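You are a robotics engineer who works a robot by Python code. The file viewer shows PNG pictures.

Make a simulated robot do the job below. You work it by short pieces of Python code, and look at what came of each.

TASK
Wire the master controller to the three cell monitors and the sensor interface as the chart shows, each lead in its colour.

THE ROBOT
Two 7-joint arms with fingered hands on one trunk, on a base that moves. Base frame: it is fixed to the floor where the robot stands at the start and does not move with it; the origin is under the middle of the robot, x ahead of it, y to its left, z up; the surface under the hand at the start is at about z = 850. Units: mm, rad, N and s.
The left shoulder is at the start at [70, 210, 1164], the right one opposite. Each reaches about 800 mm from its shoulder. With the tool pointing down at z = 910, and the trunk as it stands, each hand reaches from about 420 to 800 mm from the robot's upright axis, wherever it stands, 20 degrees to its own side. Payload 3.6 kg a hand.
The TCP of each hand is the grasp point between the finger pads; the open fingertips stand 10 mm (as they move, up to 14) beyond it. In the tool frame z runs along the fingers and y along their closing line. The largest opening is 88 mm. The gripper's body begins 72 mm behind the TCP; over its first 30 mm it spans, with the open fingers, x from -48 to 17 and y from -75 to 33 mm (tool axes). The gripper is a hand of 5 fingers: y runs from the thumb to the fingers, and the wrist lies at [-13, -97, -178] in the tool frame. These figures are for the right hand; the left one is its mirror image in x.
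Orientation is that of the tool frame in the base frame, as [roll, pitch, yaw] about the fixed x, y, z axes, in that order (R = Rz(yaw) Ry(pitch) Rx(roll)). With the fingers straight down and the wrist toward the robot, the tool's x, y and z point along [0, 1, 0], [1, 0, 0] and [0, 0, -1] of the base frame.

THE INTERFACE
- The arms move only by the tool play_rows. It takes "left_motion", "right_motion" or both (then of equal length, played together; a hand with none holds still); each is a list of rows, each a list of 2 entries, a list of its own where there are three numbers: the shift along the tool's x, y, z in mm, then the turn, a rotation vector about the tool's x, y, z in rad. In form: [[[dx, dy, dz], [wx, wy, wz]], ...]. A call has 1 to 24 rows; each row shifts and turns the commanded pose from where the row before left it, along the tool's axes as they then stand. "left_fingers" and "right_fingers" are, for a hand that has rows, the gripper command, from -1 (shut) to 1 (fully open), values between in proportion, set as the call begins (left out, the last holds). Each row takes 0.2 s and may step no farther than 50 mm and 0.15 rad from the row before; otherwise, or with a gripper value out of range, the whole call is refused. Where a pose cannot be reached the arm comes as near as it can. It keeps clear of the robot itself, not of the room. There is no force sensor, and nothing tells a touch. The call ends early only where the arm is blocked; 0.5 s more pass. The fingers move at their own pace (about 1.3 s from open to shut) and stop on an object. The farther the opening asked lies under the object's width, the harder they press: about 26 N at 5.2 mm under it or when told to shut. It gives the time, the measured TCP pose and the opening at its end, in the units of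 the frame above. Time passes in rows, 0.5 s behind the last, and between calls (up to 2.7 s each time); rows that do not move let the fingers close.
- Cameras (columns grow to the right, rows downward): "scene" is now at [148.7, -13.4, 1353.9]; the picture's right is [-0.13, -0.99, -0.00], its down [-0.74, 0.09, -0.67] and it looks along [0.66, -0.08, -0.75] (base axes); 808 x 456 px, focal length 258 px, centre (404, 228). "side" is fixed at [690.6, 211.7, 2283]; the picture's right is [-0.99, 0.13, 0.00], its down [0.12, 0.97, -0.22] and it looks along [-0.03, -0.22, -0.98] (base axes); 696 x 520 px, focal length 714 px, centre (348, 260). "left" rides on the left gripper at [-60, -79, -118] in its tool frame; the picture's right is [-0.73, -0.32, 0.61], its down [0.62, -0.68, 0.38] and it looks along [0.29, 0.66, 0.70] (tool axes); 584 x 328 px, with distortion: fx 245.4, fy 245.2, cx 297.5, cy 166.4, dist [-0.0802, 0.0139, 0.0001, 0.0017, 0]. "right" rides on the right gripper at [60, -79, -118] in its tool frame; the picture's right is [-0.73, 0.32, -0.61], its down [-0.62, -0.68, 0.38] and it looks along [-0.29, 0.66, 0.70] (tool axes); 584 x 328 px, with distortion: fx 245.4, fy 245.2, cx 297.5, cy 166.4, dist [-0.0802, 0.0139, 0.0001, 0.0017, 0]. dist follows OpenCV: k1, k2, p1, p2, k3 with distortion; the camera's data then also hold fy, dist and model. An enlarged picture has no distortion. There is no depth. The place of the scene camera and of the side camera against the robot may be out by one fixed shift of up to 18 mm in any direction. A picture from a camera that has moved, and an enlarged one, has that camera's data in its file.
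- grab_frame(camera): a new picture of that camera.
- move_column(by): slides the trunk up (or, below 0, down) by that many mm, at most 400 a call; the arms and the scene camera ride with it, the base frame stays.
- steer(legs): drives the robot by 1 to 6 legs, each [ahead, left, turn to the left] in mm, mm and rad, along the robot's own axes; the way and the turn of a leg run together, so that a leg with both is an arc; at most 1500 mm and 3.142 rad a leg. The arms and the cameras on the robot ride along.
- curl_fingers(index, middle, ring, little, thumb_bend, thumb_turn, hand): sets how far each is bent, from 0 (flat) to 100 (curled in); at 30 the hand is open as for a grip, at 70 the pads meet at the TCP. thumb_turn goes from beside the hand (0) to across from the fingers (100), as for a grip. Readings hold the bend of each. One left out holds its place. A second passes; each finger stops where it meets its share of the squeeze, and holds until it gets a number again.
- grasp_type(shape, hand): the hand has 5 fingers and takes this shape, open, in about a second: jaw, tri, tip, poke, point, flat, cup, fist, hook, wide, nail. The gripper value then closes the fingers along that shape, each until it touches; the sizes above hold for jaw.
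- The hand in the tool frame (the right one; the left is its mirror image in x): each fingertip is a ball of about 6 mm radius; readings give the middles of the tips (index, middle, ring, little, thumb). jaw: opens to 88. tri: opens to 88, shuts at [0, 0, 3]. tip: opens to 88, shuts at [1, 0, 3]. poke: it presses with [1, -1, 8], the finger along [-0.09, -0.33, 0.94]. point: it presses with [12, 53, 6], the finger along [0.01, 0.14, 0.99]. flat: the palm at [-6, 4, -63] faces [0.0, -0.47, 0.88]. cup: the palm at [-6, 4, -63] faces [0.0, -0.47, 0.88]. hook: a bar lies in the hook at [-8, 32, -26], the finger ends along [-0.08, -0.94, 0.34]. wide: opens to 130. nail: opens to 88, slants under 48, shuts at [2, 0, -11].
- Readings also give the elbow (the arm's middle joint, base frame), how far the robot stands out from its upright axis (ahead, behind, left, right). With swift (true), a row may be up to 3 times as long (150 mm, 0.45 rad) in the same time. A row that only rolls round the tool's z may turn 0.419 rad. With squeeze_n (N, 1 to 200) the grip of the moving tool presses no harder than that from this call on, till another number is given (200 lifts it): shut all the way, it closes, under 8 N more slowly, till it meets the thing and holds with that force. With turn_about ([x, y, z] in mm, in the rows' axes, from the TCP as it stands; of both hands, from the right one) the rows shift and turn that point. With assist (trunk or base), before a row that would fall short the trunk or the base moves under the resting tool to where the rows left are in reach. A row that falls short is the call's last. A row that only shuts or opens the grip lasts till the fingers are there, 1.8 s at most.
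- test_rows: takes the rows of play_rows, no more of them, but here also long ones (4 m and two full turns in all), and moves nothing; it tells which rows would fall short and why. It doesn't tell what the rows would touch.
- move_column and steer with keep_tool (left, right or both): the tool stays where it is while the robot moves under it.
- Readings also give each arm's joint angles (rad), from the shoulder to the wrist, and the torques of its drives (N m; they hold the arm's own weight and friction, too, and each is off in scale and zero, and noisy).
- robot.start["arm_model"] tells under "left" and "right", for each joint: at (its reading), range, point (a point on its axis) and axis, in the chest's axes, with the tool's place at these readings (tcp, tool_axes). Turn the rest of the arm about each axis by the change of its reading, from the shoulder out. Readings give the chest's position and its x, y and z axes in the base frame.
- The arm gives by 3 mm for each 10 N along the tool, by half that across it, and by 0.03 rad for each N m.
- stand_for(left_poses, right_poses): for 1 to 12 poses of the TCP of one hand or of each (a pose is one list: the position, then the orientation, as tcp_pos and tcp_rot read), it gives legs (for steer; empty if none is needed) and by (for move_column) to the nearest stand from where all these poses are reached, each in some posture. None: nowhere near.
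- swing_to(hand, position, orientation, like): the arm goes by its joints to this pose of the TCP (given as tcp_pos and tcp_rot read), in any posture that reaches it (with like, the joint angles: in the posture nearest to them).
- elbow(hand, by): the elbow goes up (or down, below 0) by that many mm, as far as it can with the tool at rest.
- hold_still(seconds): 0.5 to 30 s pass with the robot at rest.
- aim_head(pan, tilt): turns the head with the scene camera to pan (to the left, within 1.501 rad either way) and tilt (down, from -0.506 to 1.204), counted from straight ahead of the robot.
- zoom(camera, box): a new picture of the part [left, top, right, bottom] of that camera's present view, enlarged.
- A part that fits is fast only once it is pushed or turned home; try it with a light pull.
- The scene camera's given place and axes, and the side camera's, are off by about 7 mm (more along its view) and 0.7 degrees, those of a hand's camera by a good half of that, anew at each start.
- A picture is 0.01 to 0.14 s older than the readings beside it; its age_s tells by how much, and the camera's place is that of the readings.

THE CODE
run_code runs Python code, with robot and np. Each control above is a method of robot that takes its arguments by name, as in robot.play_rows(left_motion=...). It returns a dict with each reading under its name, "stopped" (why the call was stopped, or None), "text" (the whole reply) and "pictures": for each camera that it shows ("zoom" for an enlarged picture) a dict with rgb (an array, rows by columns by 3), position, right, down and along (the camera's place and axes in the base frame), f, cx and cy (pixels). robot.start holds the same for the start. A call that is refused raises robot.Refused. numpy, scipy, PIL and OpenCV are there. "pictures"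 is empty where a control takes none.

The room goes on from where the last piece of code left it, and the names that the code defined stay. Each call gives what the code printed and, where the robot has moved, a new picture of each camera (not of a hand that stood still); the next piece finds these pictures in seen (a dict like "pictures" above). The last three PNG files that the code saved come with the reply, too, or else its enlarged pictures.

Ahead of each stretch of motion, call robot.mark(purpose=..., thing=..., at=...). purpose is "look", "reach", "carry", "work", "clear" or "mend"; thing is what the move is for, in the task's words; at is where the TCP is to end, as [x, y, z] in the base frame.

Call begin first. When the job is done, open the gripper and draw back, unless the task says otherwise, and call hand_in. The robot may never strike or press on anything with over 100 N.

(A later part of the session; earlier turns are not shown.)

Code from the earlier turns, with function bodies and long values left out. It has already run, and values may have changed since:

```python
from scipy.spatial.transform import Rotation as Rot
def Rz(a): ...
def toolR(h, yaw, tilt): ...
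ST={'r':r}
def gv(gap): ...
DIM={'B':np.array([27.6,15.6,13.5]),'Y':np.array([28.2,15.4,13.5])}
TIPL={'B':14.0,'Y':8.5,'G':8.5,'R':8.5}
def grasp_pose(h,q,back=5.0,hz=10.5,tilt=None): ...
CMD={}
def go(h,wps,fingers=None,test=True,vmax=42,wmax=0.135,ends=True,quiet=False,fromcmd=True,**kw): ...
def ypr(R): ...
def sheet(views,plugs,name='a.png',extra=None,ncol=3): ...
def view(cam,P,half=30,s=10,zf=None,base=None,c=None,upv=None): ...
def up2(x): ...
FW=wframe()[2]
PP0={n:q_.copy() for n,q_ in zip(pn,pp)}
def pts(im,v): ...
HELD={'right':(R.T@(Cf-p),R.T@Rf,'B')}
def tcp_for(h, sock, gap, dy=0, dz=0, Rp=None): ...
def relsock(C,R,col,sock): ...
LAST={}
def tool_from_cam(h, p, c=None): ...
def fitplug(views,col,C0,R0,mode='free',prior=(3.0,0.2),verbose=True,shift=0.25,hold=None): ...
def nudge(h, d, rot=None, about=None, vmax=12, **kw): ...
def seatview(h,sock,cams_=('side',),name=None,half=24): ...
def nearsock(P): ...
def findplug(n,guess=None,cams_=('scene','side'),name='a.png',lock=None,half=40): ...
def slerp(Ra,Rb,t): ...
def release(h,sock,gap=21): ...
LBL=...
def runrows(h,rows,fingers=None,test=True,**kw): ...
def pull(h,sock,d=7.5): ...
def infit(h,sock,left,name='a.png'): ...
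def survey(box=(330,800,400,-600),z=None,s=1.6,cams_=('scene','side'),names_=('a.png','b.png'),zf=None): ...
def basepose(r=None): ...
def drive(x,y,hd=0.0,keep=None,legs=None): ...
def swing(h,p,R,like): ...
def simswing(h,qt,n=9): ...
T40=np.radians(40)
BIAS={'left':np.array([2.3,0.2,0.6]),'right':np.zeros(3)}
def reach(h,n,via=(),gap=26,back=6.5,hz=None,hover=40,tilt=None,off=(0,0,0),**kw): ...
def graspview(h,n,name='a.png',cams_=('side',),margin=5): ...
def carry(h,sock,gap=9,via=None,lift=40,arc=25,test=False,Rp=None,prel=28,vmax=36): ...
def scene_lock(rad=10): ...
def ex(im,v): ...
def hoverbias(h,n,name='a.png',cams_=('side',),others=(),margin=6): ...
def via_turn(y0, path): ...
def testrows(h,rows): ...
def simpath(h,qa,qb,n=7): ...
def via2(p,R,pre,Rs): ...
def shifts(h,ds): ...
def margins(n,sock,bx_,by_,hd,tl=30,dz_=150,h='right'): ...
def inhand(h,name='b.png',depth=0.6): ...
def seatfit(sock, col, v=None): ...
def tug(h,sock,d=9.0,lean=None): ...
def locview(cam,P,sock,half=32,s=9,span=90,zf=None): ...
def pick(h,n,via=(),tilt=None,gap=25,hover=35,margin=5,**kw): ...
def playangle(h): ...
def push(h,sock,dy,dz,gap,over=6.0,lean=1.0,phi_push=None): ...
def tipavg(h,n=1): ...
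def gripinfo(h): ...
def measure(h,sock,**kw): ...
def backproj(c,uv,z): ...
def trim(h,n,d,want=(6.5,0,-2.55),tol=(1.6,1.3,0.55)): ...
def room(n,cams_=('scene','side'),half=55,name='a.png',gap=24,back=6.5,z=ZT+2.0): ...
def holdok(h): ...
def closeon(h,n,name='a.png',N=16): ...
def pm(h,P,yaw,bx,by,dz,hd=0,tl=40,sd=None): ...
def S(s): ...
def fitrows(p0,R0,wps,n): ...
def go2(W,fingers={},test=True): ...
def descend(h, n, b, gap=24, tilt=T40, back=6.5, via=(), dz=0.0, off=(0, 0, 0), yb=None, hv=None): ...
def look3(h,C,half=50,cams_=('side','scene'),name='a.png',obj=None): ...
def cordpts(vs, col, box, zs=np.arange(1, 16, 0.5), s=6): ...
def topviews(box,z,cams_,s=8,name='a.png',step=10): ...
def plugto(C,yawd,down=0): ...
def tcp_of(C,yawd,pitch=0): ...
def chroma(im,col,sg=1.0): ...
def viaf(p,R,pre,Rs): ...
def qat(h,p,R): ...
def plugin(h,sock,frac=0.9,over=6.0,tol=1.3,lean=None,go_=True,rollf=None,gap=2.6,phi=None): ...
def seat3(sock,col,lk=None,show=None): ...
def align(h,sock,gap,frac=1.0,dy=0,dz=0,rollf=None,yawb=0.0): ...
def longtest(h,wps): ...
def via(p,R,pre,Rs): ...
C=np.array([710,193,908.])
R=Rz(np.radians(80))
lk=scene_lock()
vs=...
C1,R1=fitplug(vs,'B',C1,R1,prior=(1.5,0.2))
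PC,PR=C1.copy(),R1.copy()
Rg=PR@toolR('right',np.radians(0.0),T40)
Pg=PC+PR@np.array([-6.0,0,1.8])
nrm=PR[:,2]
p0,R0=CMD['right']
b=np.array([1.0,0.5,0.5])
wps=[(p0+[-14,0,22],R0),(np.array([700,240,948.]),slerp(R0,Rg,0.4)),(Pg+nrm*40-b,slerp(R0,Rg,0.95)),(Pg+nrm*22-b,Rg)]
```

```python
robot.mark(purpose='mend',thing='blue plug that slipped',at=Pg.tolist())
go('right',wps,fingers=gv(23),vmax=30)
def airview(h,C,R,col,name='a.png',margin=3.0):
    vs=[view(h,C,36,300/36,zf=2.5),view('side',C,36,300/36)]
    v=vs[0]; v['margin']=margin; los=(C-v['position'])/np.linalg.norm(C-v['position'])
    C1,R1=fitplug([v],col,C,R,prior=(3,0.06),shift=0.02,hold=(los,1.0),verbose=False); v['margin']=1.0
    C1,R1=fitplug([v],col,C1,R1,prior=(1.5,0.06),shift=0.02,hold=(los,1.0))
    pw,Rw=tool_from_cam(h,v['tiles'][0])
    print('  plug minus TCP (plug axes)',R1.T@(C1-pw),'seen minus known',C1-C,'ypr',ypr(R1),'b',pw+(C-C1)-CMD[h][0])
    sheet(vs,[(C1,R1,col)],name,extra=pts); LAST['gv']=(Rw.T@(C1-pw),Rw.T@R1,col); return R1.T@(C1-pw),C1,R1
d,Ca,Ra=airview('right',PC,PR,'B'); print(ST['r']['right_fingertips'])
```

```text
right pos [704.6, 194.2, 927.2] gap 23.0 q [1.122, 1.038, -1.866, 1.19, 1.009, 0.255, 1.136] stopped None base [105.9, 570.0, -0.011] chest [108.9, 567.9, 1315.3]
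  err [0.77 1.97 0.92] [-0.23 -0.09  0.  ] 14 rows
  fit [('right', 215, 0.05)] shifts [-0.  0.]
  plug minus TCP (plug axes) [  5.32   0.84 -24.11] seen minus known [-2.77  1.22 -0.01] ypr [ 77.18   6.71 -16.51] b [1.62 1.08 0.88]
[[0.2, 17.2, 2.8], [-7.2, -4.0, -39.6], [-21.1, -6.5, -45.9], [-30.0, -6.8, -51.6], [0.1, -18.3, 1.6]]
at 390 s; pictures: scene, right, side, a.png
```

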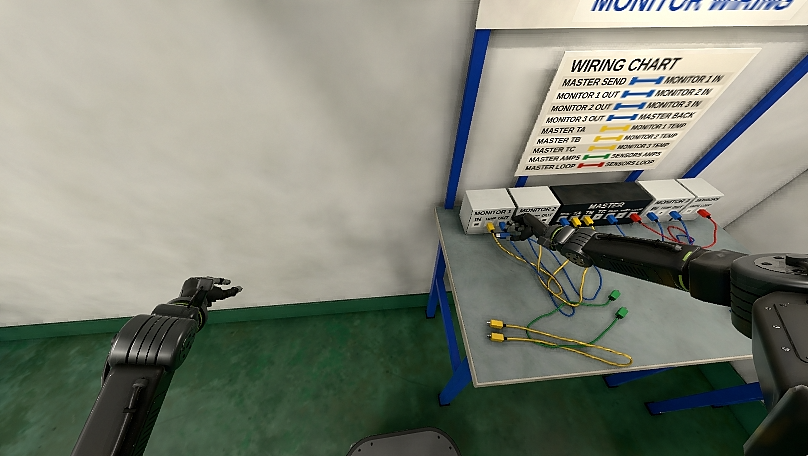

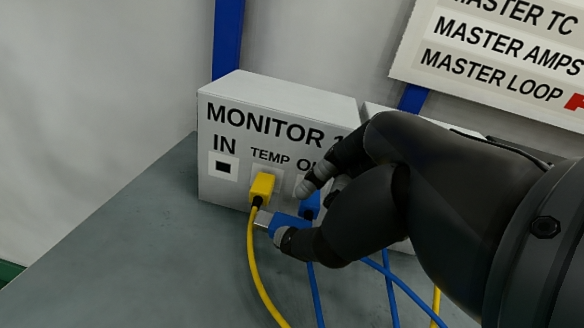

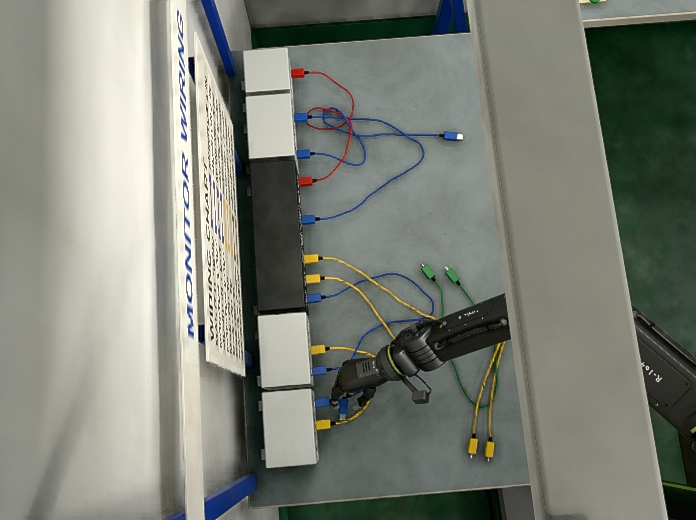

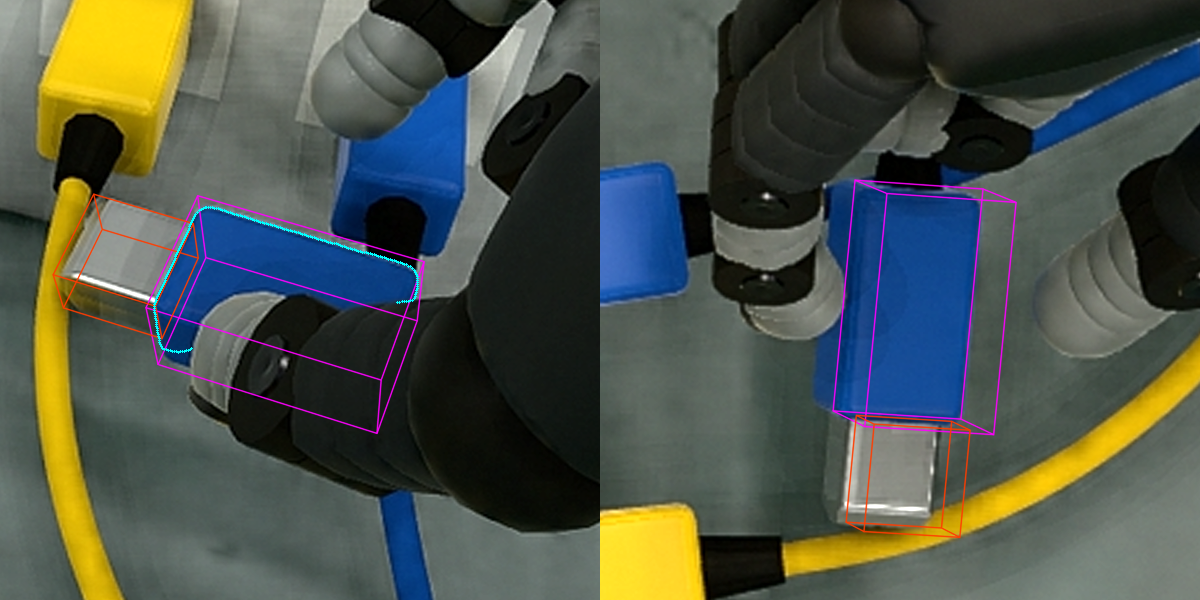

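```python
p,R=CMD['right']; dw=PR@(d-np.array([6.0,0.0,-1.9]))
runrows('right',[[(R.T@dw*f_).tolist(),[0,0,0]] for f_ in(0.42,0.33,0.18,0.07)])
d,Ca,Ra=airview('right',PC,PR,'B')
```

```text
right pos [708.3, 190.4, 903.4] gap 23.0 q [1.093, 0.965, -1.906, 1.063, 0.984, 0.332, 1.199] stopped None base [105.9, 570.0, -0.011] chest [108.9, 568.0, 1315.3]
  fit [('right', 254, 0.07)] shifts [0. 0.]
  plug minus TCP (plug axes) [ 5.43 -0.68 -1.08] seen minus known [-0.02  0.24 -0.46] ypr [ 76.92   7.16 -15.5 ] b [ 1.51  1.62 -0.05]
at 392 s; pictures: scene, right, side, a.png
```

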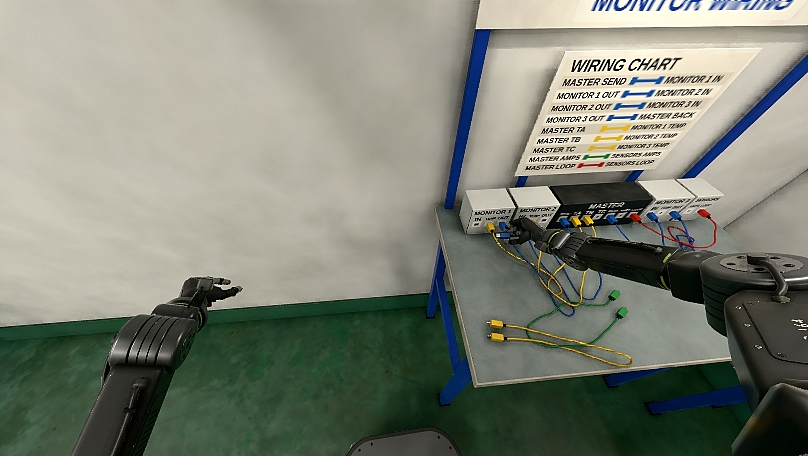

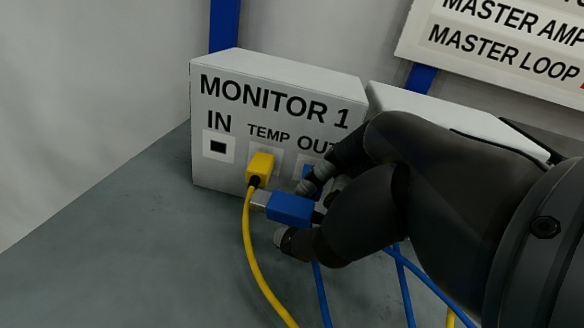

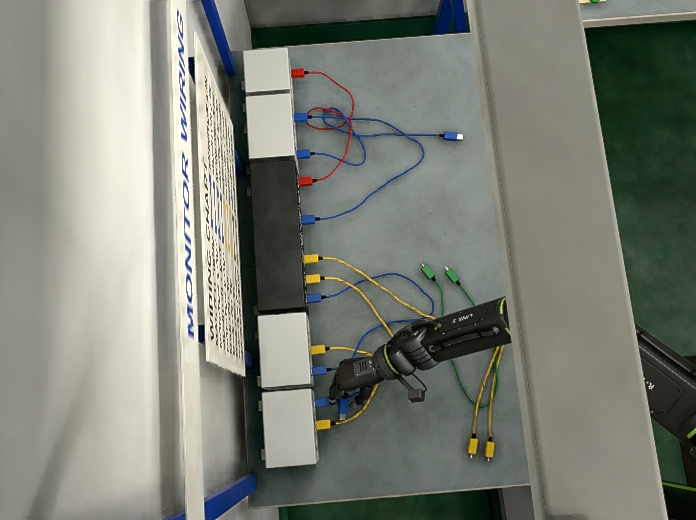

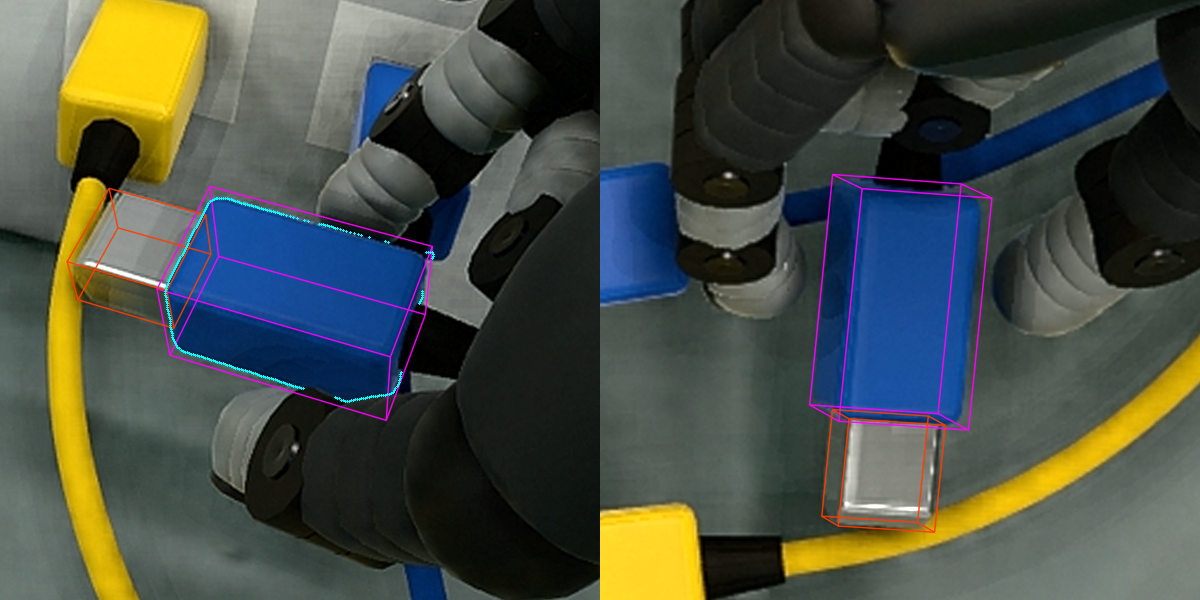

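```python
closeon('right','B2b',N=21)
```

```text
gap 10.4 tips [1.3, 10.6, 2.8] [-1.1, -11.0, 2.3] pos [706.9, 189.7, 903.8] None
  fit [('right', 132, 0.05)] shifts [-0. -0.]
  held [3.09 0.9  5.24] was [3.43 0.7  4.34] turned [-2.74 -1.97  3.86]
  tips in plug axes: index [-3.52 -9.52  0.46] thumb [-4.35 12.2   0.14] play -4.1 gap 10.4
at 393 s; pictures: scene, right, side, a.png
```

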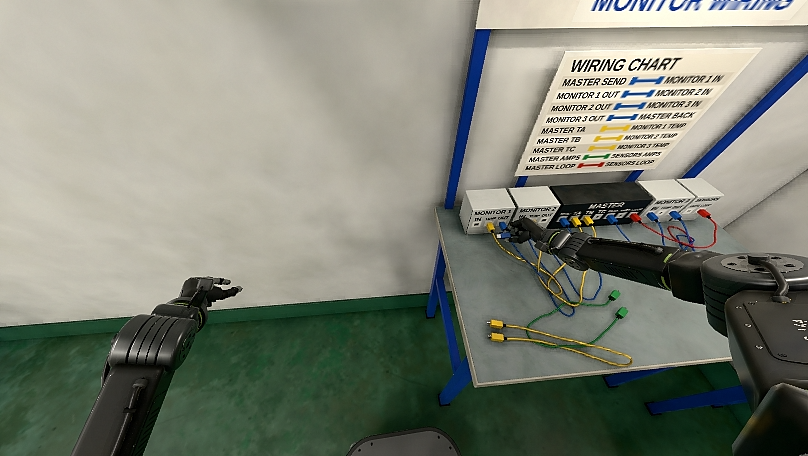

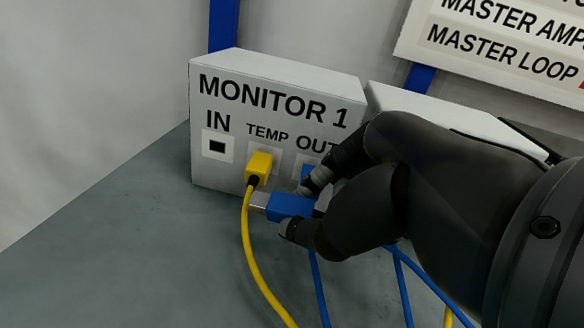

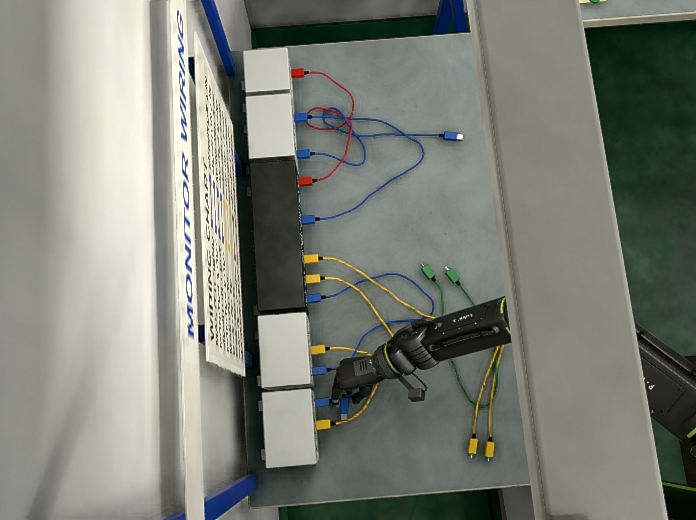

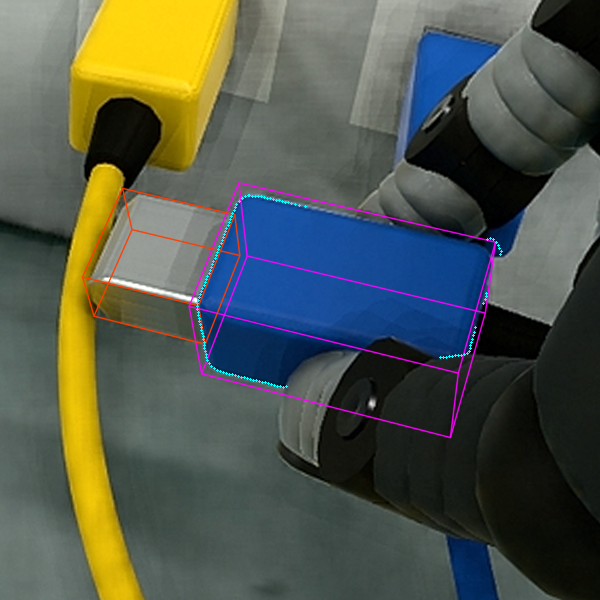

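```python
holdok('right'); h='right'
p,R=CMD[h]; c,Rh,col=HELD[h]; Ps,Rs=tcp_for(h,'M1IN',8)
robot.mark(purpose='carry',thing='blue lead to '+LBL['M1IN'],at=Ps.tolist())
Rp1=Rz(np.radians(76))@Rot.from_euler('x',-6,degrees=True).as_matrix(); R1=Rp1@Rh.T
w1=[(p+[-7,4,19],R),(np.array([692,250,925.]),slerp(R,R1,0.7)),(np.array([694,308,921.]),R1)]
pre=Ps-BIAS[h]-FW*22+[0,0,5]
w2=[(np.array([692,285,916.]),slerp(R1,Rs,0.55)),(pre,Rs),(Ps-BIAS[h],Rs)]
print(go(h,w1+w2,test='only',vmax=30))
go(h,w1,vmax=24); print(ST['r']['right_fingertips'][0],ST['r']['right_fingertips'][4]); inhand(h); gripinfo(h)
```

```text
18 every row is in reach
right fingertips at the last pose, as now bent (base frame): [[729.0, 256.0, 900.0], [693.0, 273.0, 935.0], [679.0, 278.0, 931.0], [669.0, 280.0, 929.0], [729.0, 279.0, 901.0]]
True
right pos [692.9, 310.7, 920.9] gap 10.4 q [0.532, 0.894, -0.92, 1.47, 0.787, -0.34, 1.127] stopped None base [105.9, 570.0, -0.011] chest [108.7, 568.3, 1315.7]
  err [-1.1  2.7 -0.1] [ 0.18 -0.1  -0.06] 7 rows
[1.3, 10.6, 2.8] [0.0, -10.6, 2.4]
  fit [('right', 198, 0.05)] shifts [0. 0.]
  held [3.72 0.47 4.38] was [3.09 0.9  5.24] turned [ 2.03  0.12 -1.19]
  tips in plug axes: index [ -3.3  -10.    -0.28] thumb [-3.68 11.23 -0.75] play -1.9 gap 10.4
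at 395 s; pictures: scene, right, side, b.png
```

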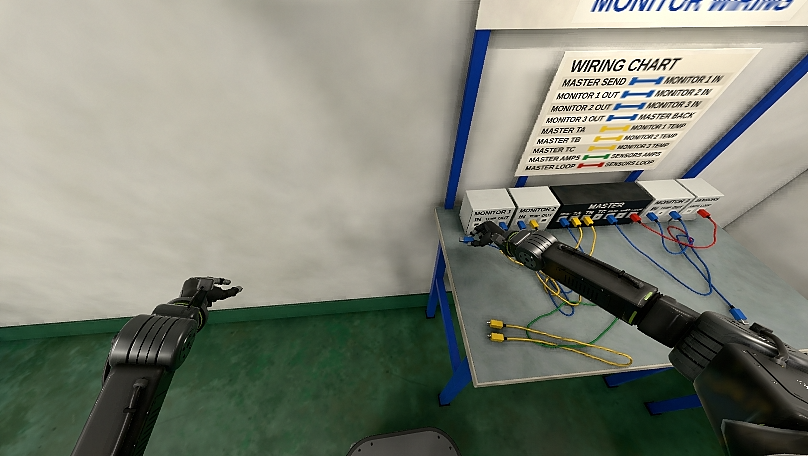

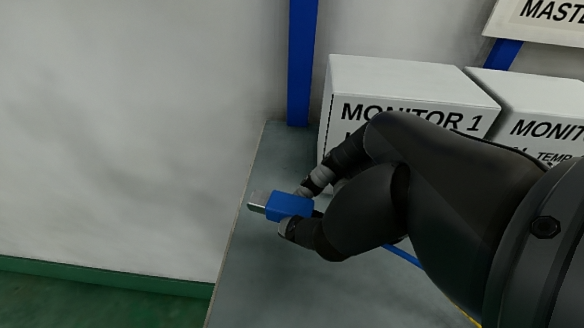

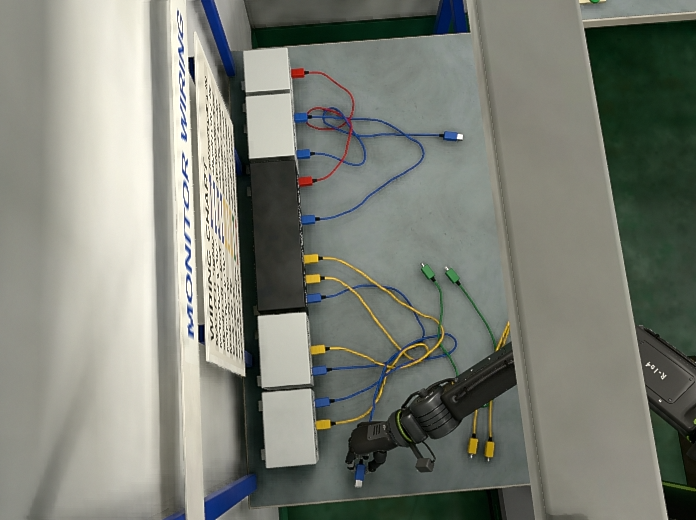

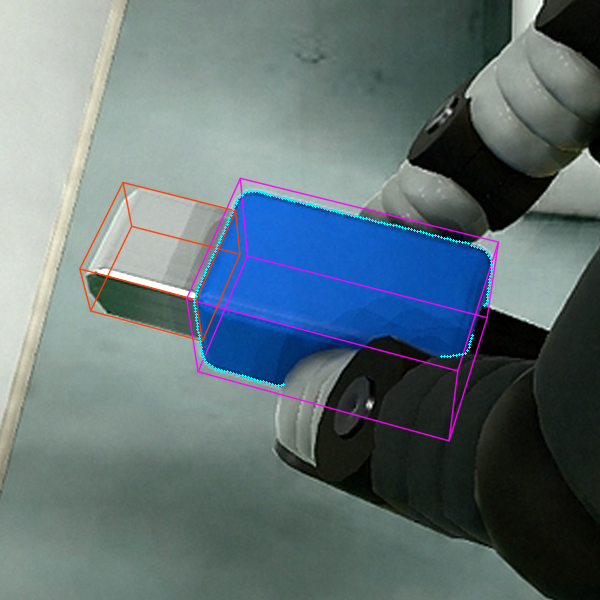

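```python
holdok('right')
def via(p,R,pre,Rs): return [(np.array([690,284,916.]),slerp(R,Rs,0.55))]
BIAS['right']=np.array([0.8,1.2,1.0])
carry('right','M1IN',gap=8,via=via,prel=20,vmax=26)
e,a=measure('right','M1IN',prior=(1.2,0.14),margin=3.5,depth=0.5)
print(ST['r']['right_fingertips'][0],ST['r']['right_fingertips'][4])
```

```text
right pos [727.3, 266.4, 901.3] gap 10.4 q [0.428, 0.155, -0.298, 1.236, -0.59, -1.292, 2.215] stopped None base [105.9, 570.0, -0.011] chest [109.3, 570.0, 1315.9]
   right wall feats 7 7 rms 0.1 corr [-1.82  1.12 -1.07] [-0.04 -0.19 -0.05]
  as held: [-8.37  1.44  0.27] [ 0.29 -0.2  -0.02]
  fit [('right', 141, 0.08)] shifts [ 0. -0.]
  TIP vs socket [-7.88  2.29  1.41] ypr [ 2.45 -3.24  0.69] | moved in hand [0.25 0.15 0.58] turned [ 0.77 -3.03  2.18]
  tips in plug axes: index [-4.21 -9.67  0.36] thumb [-3.81 11.55 -0.4 ] play -3.2 gap 10.4
[1.3, 10.6, 2.8] [0.0, -10.6, 2.4]
at 400 s; pictures: scene, right, side, a.png
```

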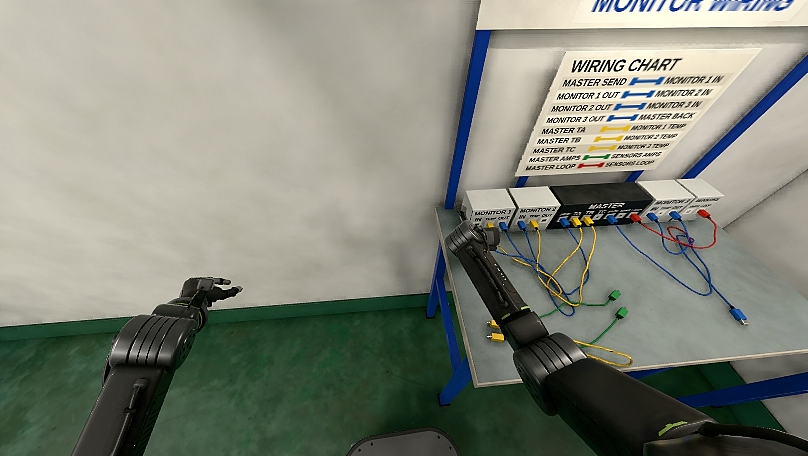

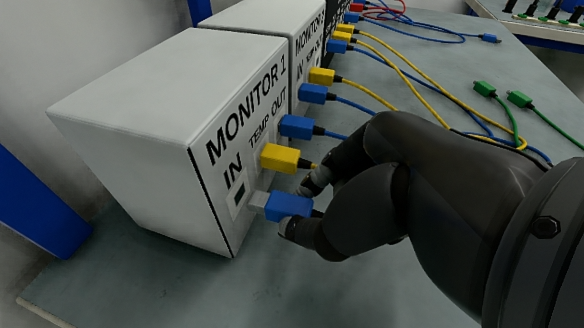

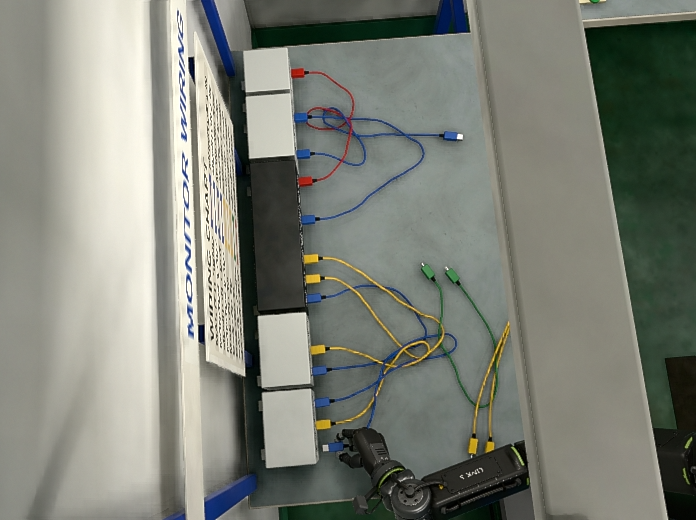

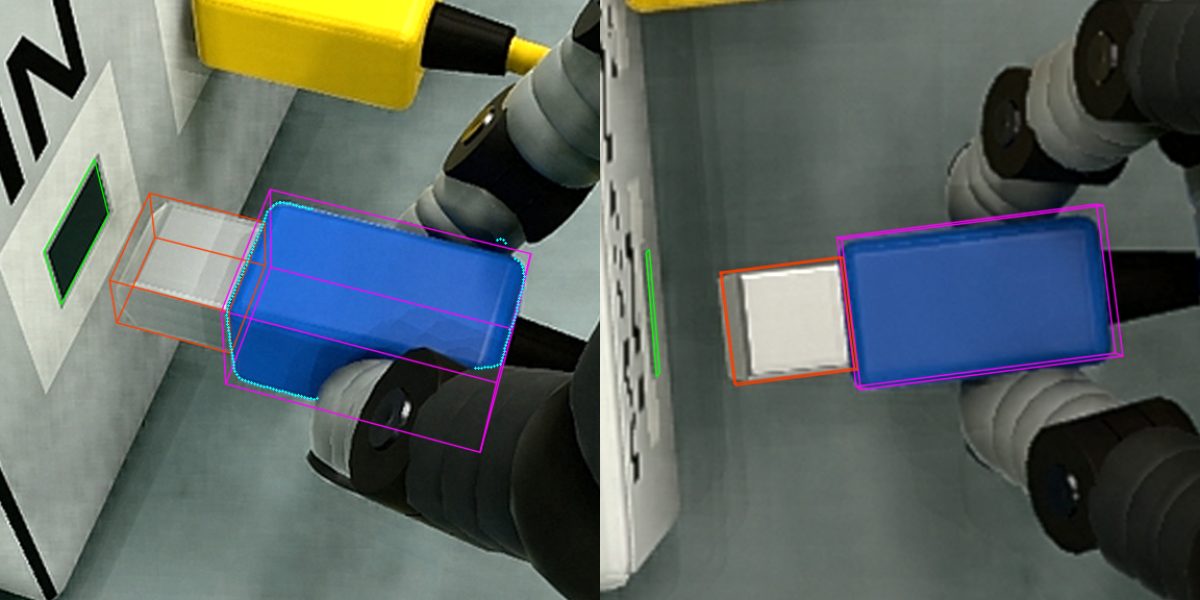

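```python
Pn,Rn=align('right','M1IN',2.6,0.95,yawb=-0.3)
print(longtest('right',[(Pn,Rn),(Pn+FW*22,Rn)]))
go('right',[(Pn,Rn)],wmax=0.09,vmax=8,squeeze_n=24)
e,a=measure('right','M1IN',depth=0.4,name='b.png',prior=(0.9,0.06),margin=2.2)
```

```text
['every row is in reach', 'right fingertips at the last pose, as now bent (base frame): [[756.0, 253.0, 900.0], [721.0, 271.0, 937.0], [706.0, 275.0, 934.0], [696.0, 278.0, 931.0], [757.0, 275.0, 900.0]]']
right pos [732.3, 265.7, 900.7] gap 10.4 q [0.49, 0.127, -0.297, 1.148, -0.606, -1.344, 2.211] stopped None base [105.9, 570.0, -0.011] chest [109.2, 569.4, 1316.7]
  err [-0.82  2.27 -0.5 ] [-0.27 -0.26  0.16] 1 rows
   right wall feats 5 6 rms 0.11 corr [-1.4  -0.61 -0.19] [-0.02 -0.11 -0.02]
  as held: [-3.8  -0.48 -0.34] [-0.36 -0.28 -0.11]
  fit [('right', 146, 0.04)] shifts [0. 0.]
  TIP vs socket [-3.41 -2.2  -0.42] ypr [-3.9   1.15  1.88] | moved in hand [ 0.73  0.02 -0.22] turned [ 2.01  1.38 -3.56]
  tips in plug axes: index [-4.06 -9.9   0.  ] thumb [-4.52 11.14  0.08] play 0.9 gap 10.4
at 401 s; pictures: scene, right, side, b.png
```

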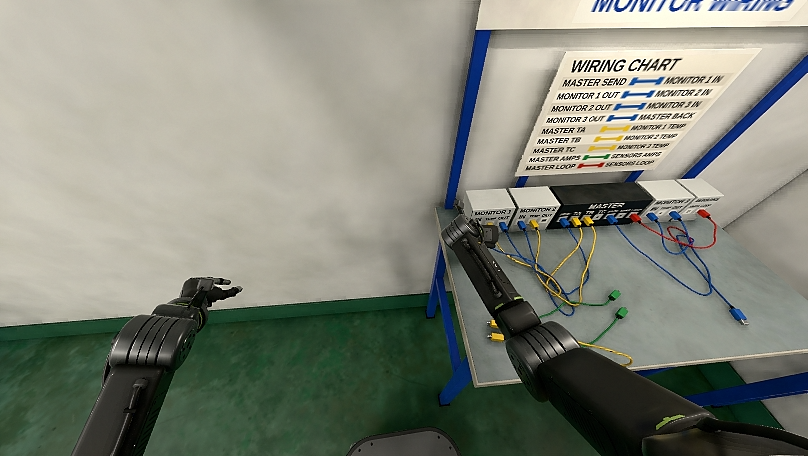

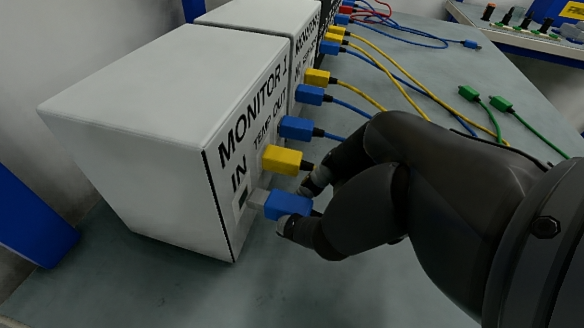

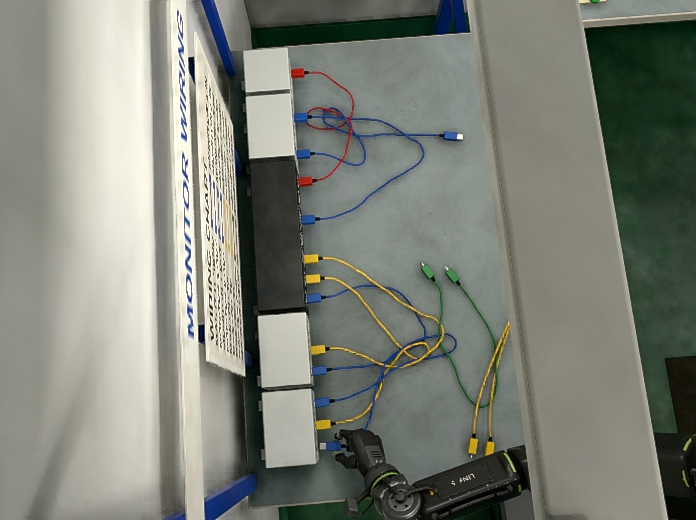

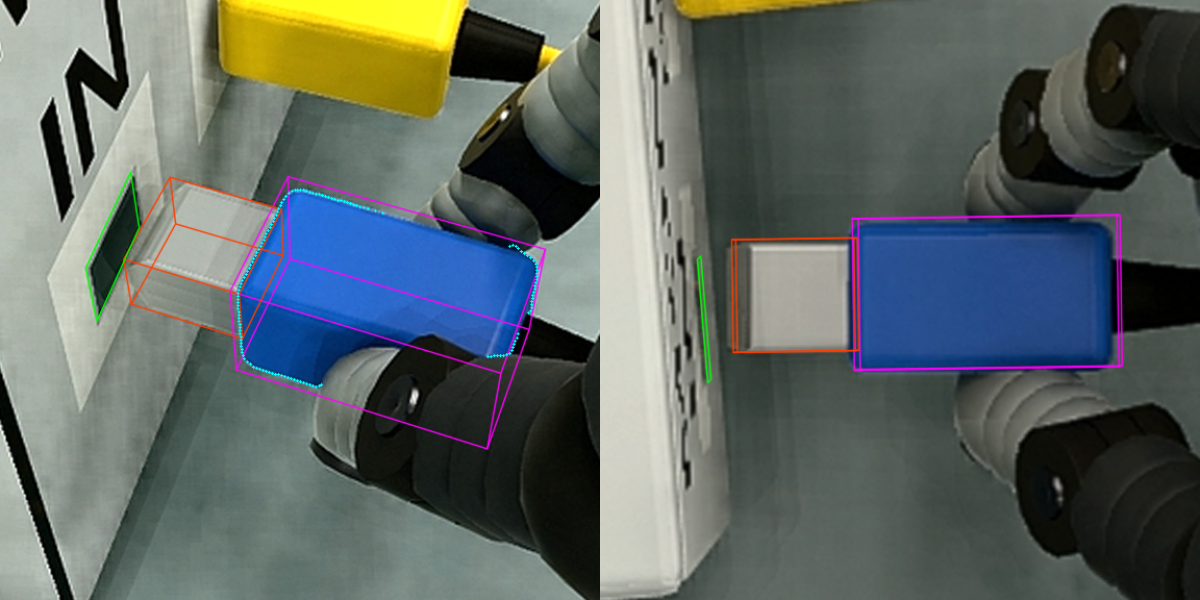

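```python
plugin('right','M1IN',frac=0.65,lean=1.4,gap=2.4)
```

```text
right pos [732.9, 266.6, 900.7] gap 10.4 q [0.473, 0.14, -0.311, 1.168, -0.607, -1.316, 2.192] stopped None base [105.9, 570.0, -0.011] chest [109.8, 570.0, 1316.0]
  err [-1.14  2.48 -0.46] [-0.13  0.14  0.06] 1 rows
   right wall feats 6 6 rms 0.12 corr [-0.39 -0.42 -0.19] [-0.04 -0.12 -0.04]
  as held: [-2.43  1.28 -0.53] [-1.33  0.67  0.73]
  fit [('right', 133, 0.05)] shifts [0. 0.]
  TIP vs socket [-2.43  1.08 -0.32] ypr [-1.87  0.61  0.64] | moved in hand [ 0.11 -0.05 -0.15] turned [-0.08 -0.07 -0.54]
  tips in plug axes: index [ -3.97 -10.    -0.19] thumb [-4.   11.43 -0.26] play 1.3 gap 10.4
  play 1.3 roll by 6.3
right pos [751.1, 263.2, 902.2] gap 10.3 q [0.588, 0.091, -0.267, 0.991, -0.602, -1.311, 2.264] stopped None base [105.8, 570.0, -0.011] chest [106.2, 568.7, 1316.4]
  give [-5.31 -0.44  0.01] torques [17.45, -0.15, -0.64, 6.96, -0.51, 2.4, 0.26] tips [0.1, 11.7, 3.5] [-2.7, -9.2, 1.1]
  seat M1IN: out by -0.56 mm, side -0.91, skew 2.9 deg (225 pts)
at 404 s; pictures: scene, right, side, b.png, a.png
```

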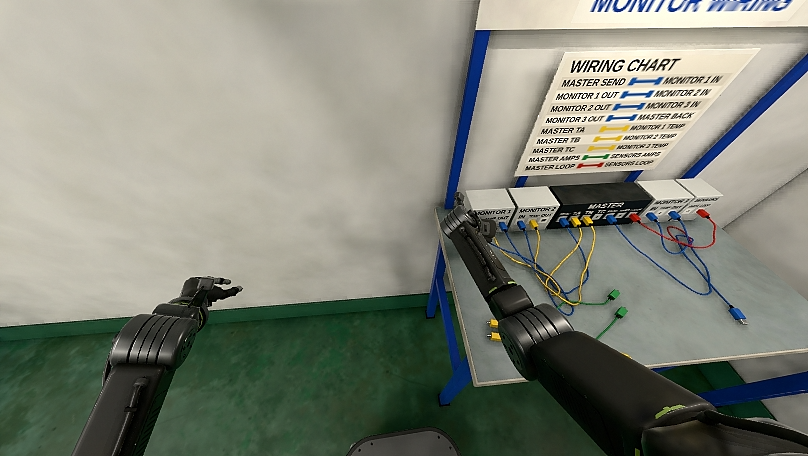

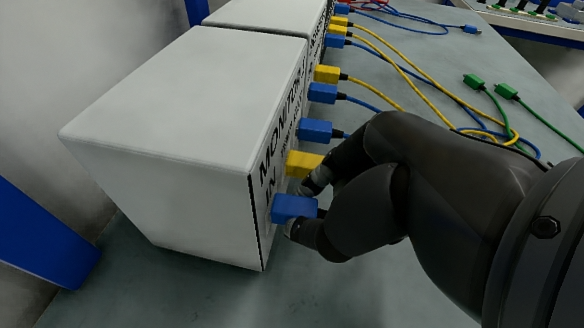

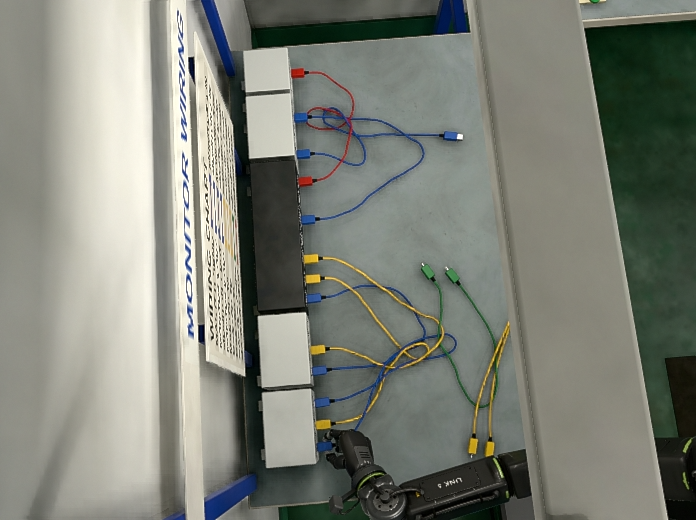

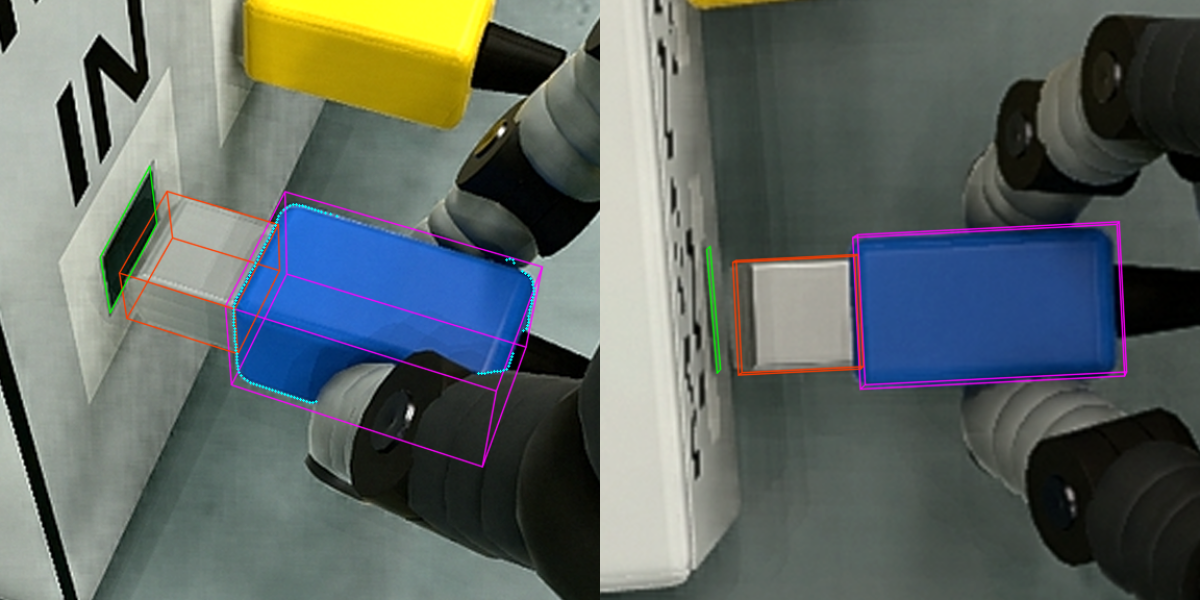

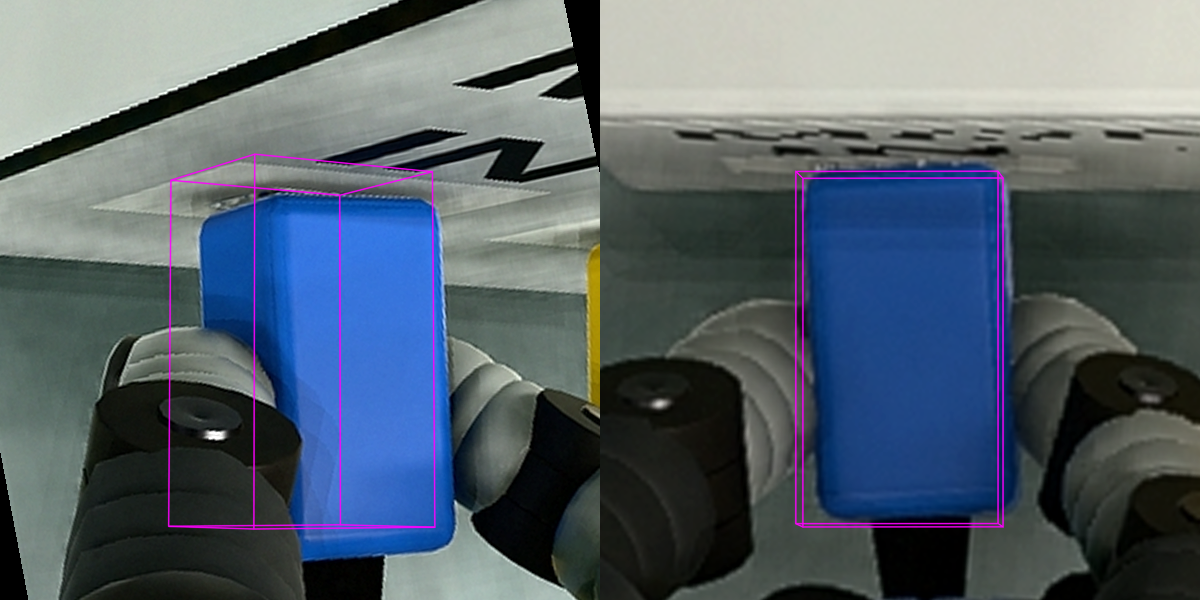

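```python
tug('right','M1IN',d=9,lean=1.0)
lk=scene_lock(); findplug('Ga',name='a.png',lock=lk); findplug('Gb',name='b.png',lock=lk)
```

```text
right pos [748.2, 265.4, 901.0] gap 10.3 q [0.559, 0.098, -0.265, 1.044, -0.6, -1.321, 2.253] stopped None base [106.1, 570.1, -0.011] chest [110.8, 568.4, 1315.8]
  give [ 0.69  2.63 -1.19] torques [11.79, 1.66, 0.35, 4.1, -0.36, -0.21, 0.12] tips [0.1, 11.7, 3.5] [-0.2, -11.1, 2.3]
  seat M1IN: out by -0.67 mm, side 0.46, skew -1.1 deg (249 pts)
  scene feats 35 rms 0.07 corr [ 0.09 -0.   -0.3 ] [-0.01 -0.   -0.01]
  fit [('scene', 205, 0.09), ('side', 237, 0.11)] shifts [ 0.11 -0.26  0.17  0.06]
Ga [508.42 -48.85 857.38] yaw -63.4 | free fit [508.47 -48.95 857.42] [-63.84   3.75   0.9 ]
  fit [('scene', 216, 0.06), ('side', 231, 0.09)] shifts [ 0.25 -0.22  0.13  0.16]
Gb [460.28 -34.3  857.38] yaw -60.5 | free fit [460.34 -34.4  857.32] [-61.26   3.95   1.43]
at 404 s; pictures: scene, right, side, c.png, a.png, b.png
```

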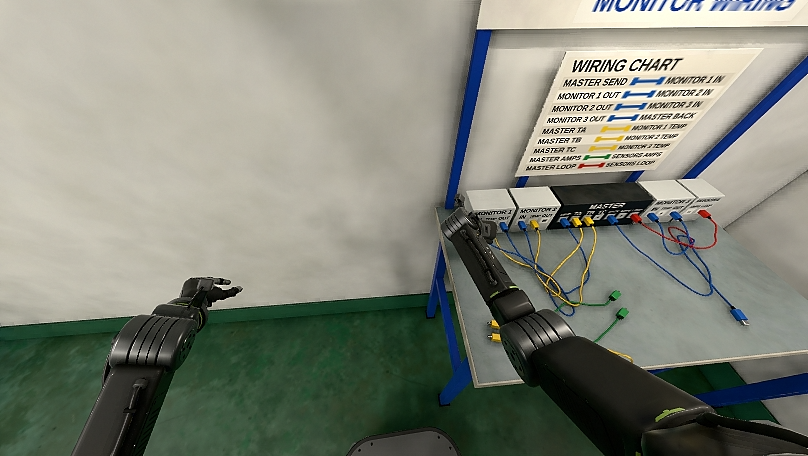

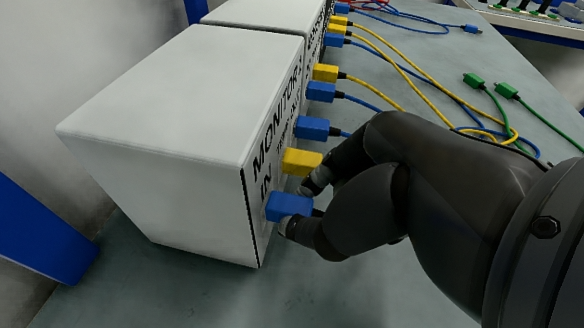

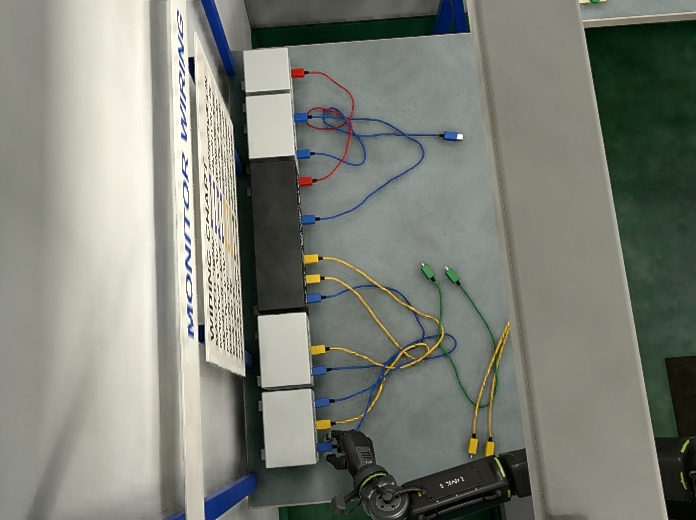

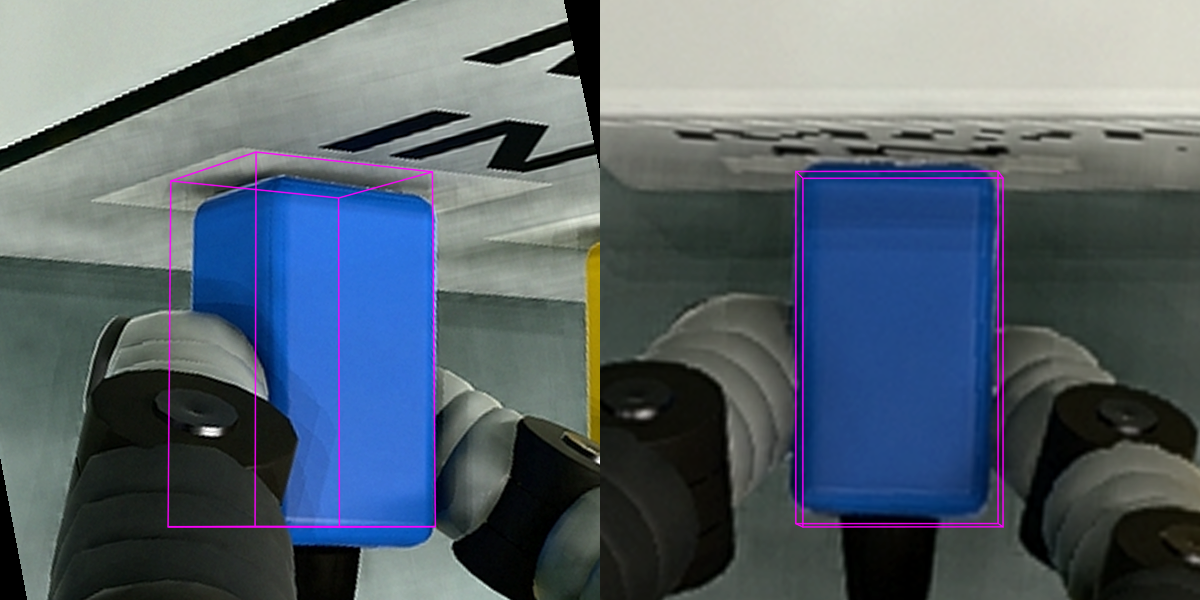

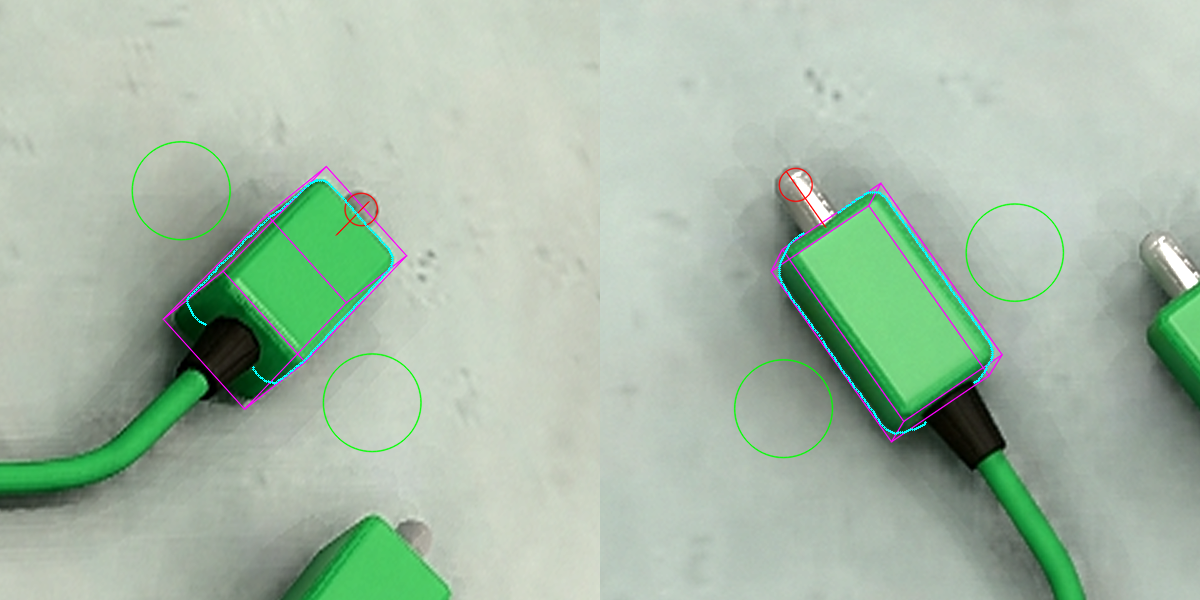

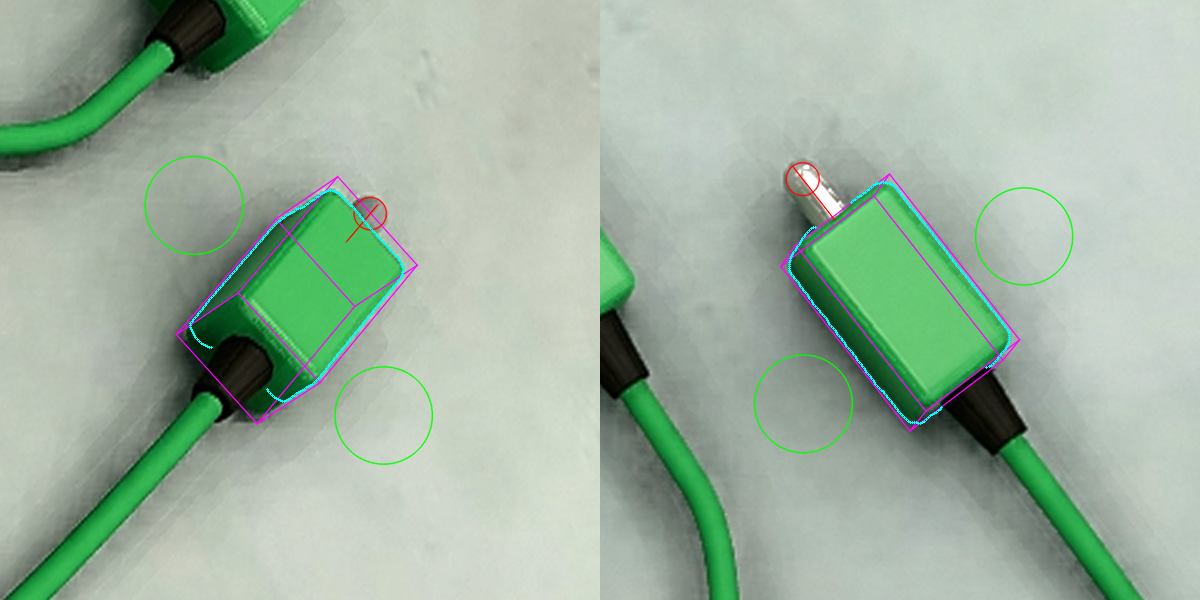

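```python
h='right'; q=PP0['Ga']; Rg=toolR(h,q[2]+np.radians(2),T40); p,R=CMD[h]; Pg,_=grasp_pose(h,q,6.2,9.0,T40)
via0=[(p-FW*4.5+[0,0,18],R),(p-FW*24+[0,0,42],R)]; mid=(np.array([600,90,950.]),slerp(R,Rg,0.6))
ok=go(h,via0+[mid,(Pg+[0,0,28],Rg),(Pg,Rg)],test='only')
if ok:
    via=release(h,'M1IN')
    descend(h,'Ga',np.array([0.5,1.0,0.3]),gap=23,via=via+[mid],yb=np.radians(2),dz=0.0,back=6.2)
    d=graspview(h,'Ga'); print(ST['r']['right_joint angles']); seatfit('M1IN','B')
```

```text
13 every row is in reach
right fingertips at the last pose, as now bent (base frame): [[497.0, -48.0, 857.0], [489.0, -8.0, 892.0], [484.0, 6.0, 888.0], [480.0, 15.0, 884.0], [516.0, -37.0, 858.0]]
released gap 21.8 [748.5, 264.5, 903.3]
right pos [503.5, -42.8, 859.8] gap 20.7 q [0.391, 0.126, 0.735, 1.098, -1.075, -1.229, 2.375] stopped None base [105.9, 570.0, -0.011] chest [107.4, 568.3, 1315.0]
  fit [('right', 127, 0.06)] shifts [-0.  0.]
  plug in tool [ 5.93 -0.7   5.5 ] | plug minus TCP (plug axes) [ 8.05  0.97 -0.39] | seen minus known [ 0.55 -0.61  1.66] dyaw 0.7
[0.391, 0.126, 0.735, 1.098, -1.075, -1.229, 2.375]
  seat M1IN: out by -0.56 mm, side -0.44, skew 0.8 deg (305 pts)
at 410 s; pictures: scene, right, side, a.png
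```

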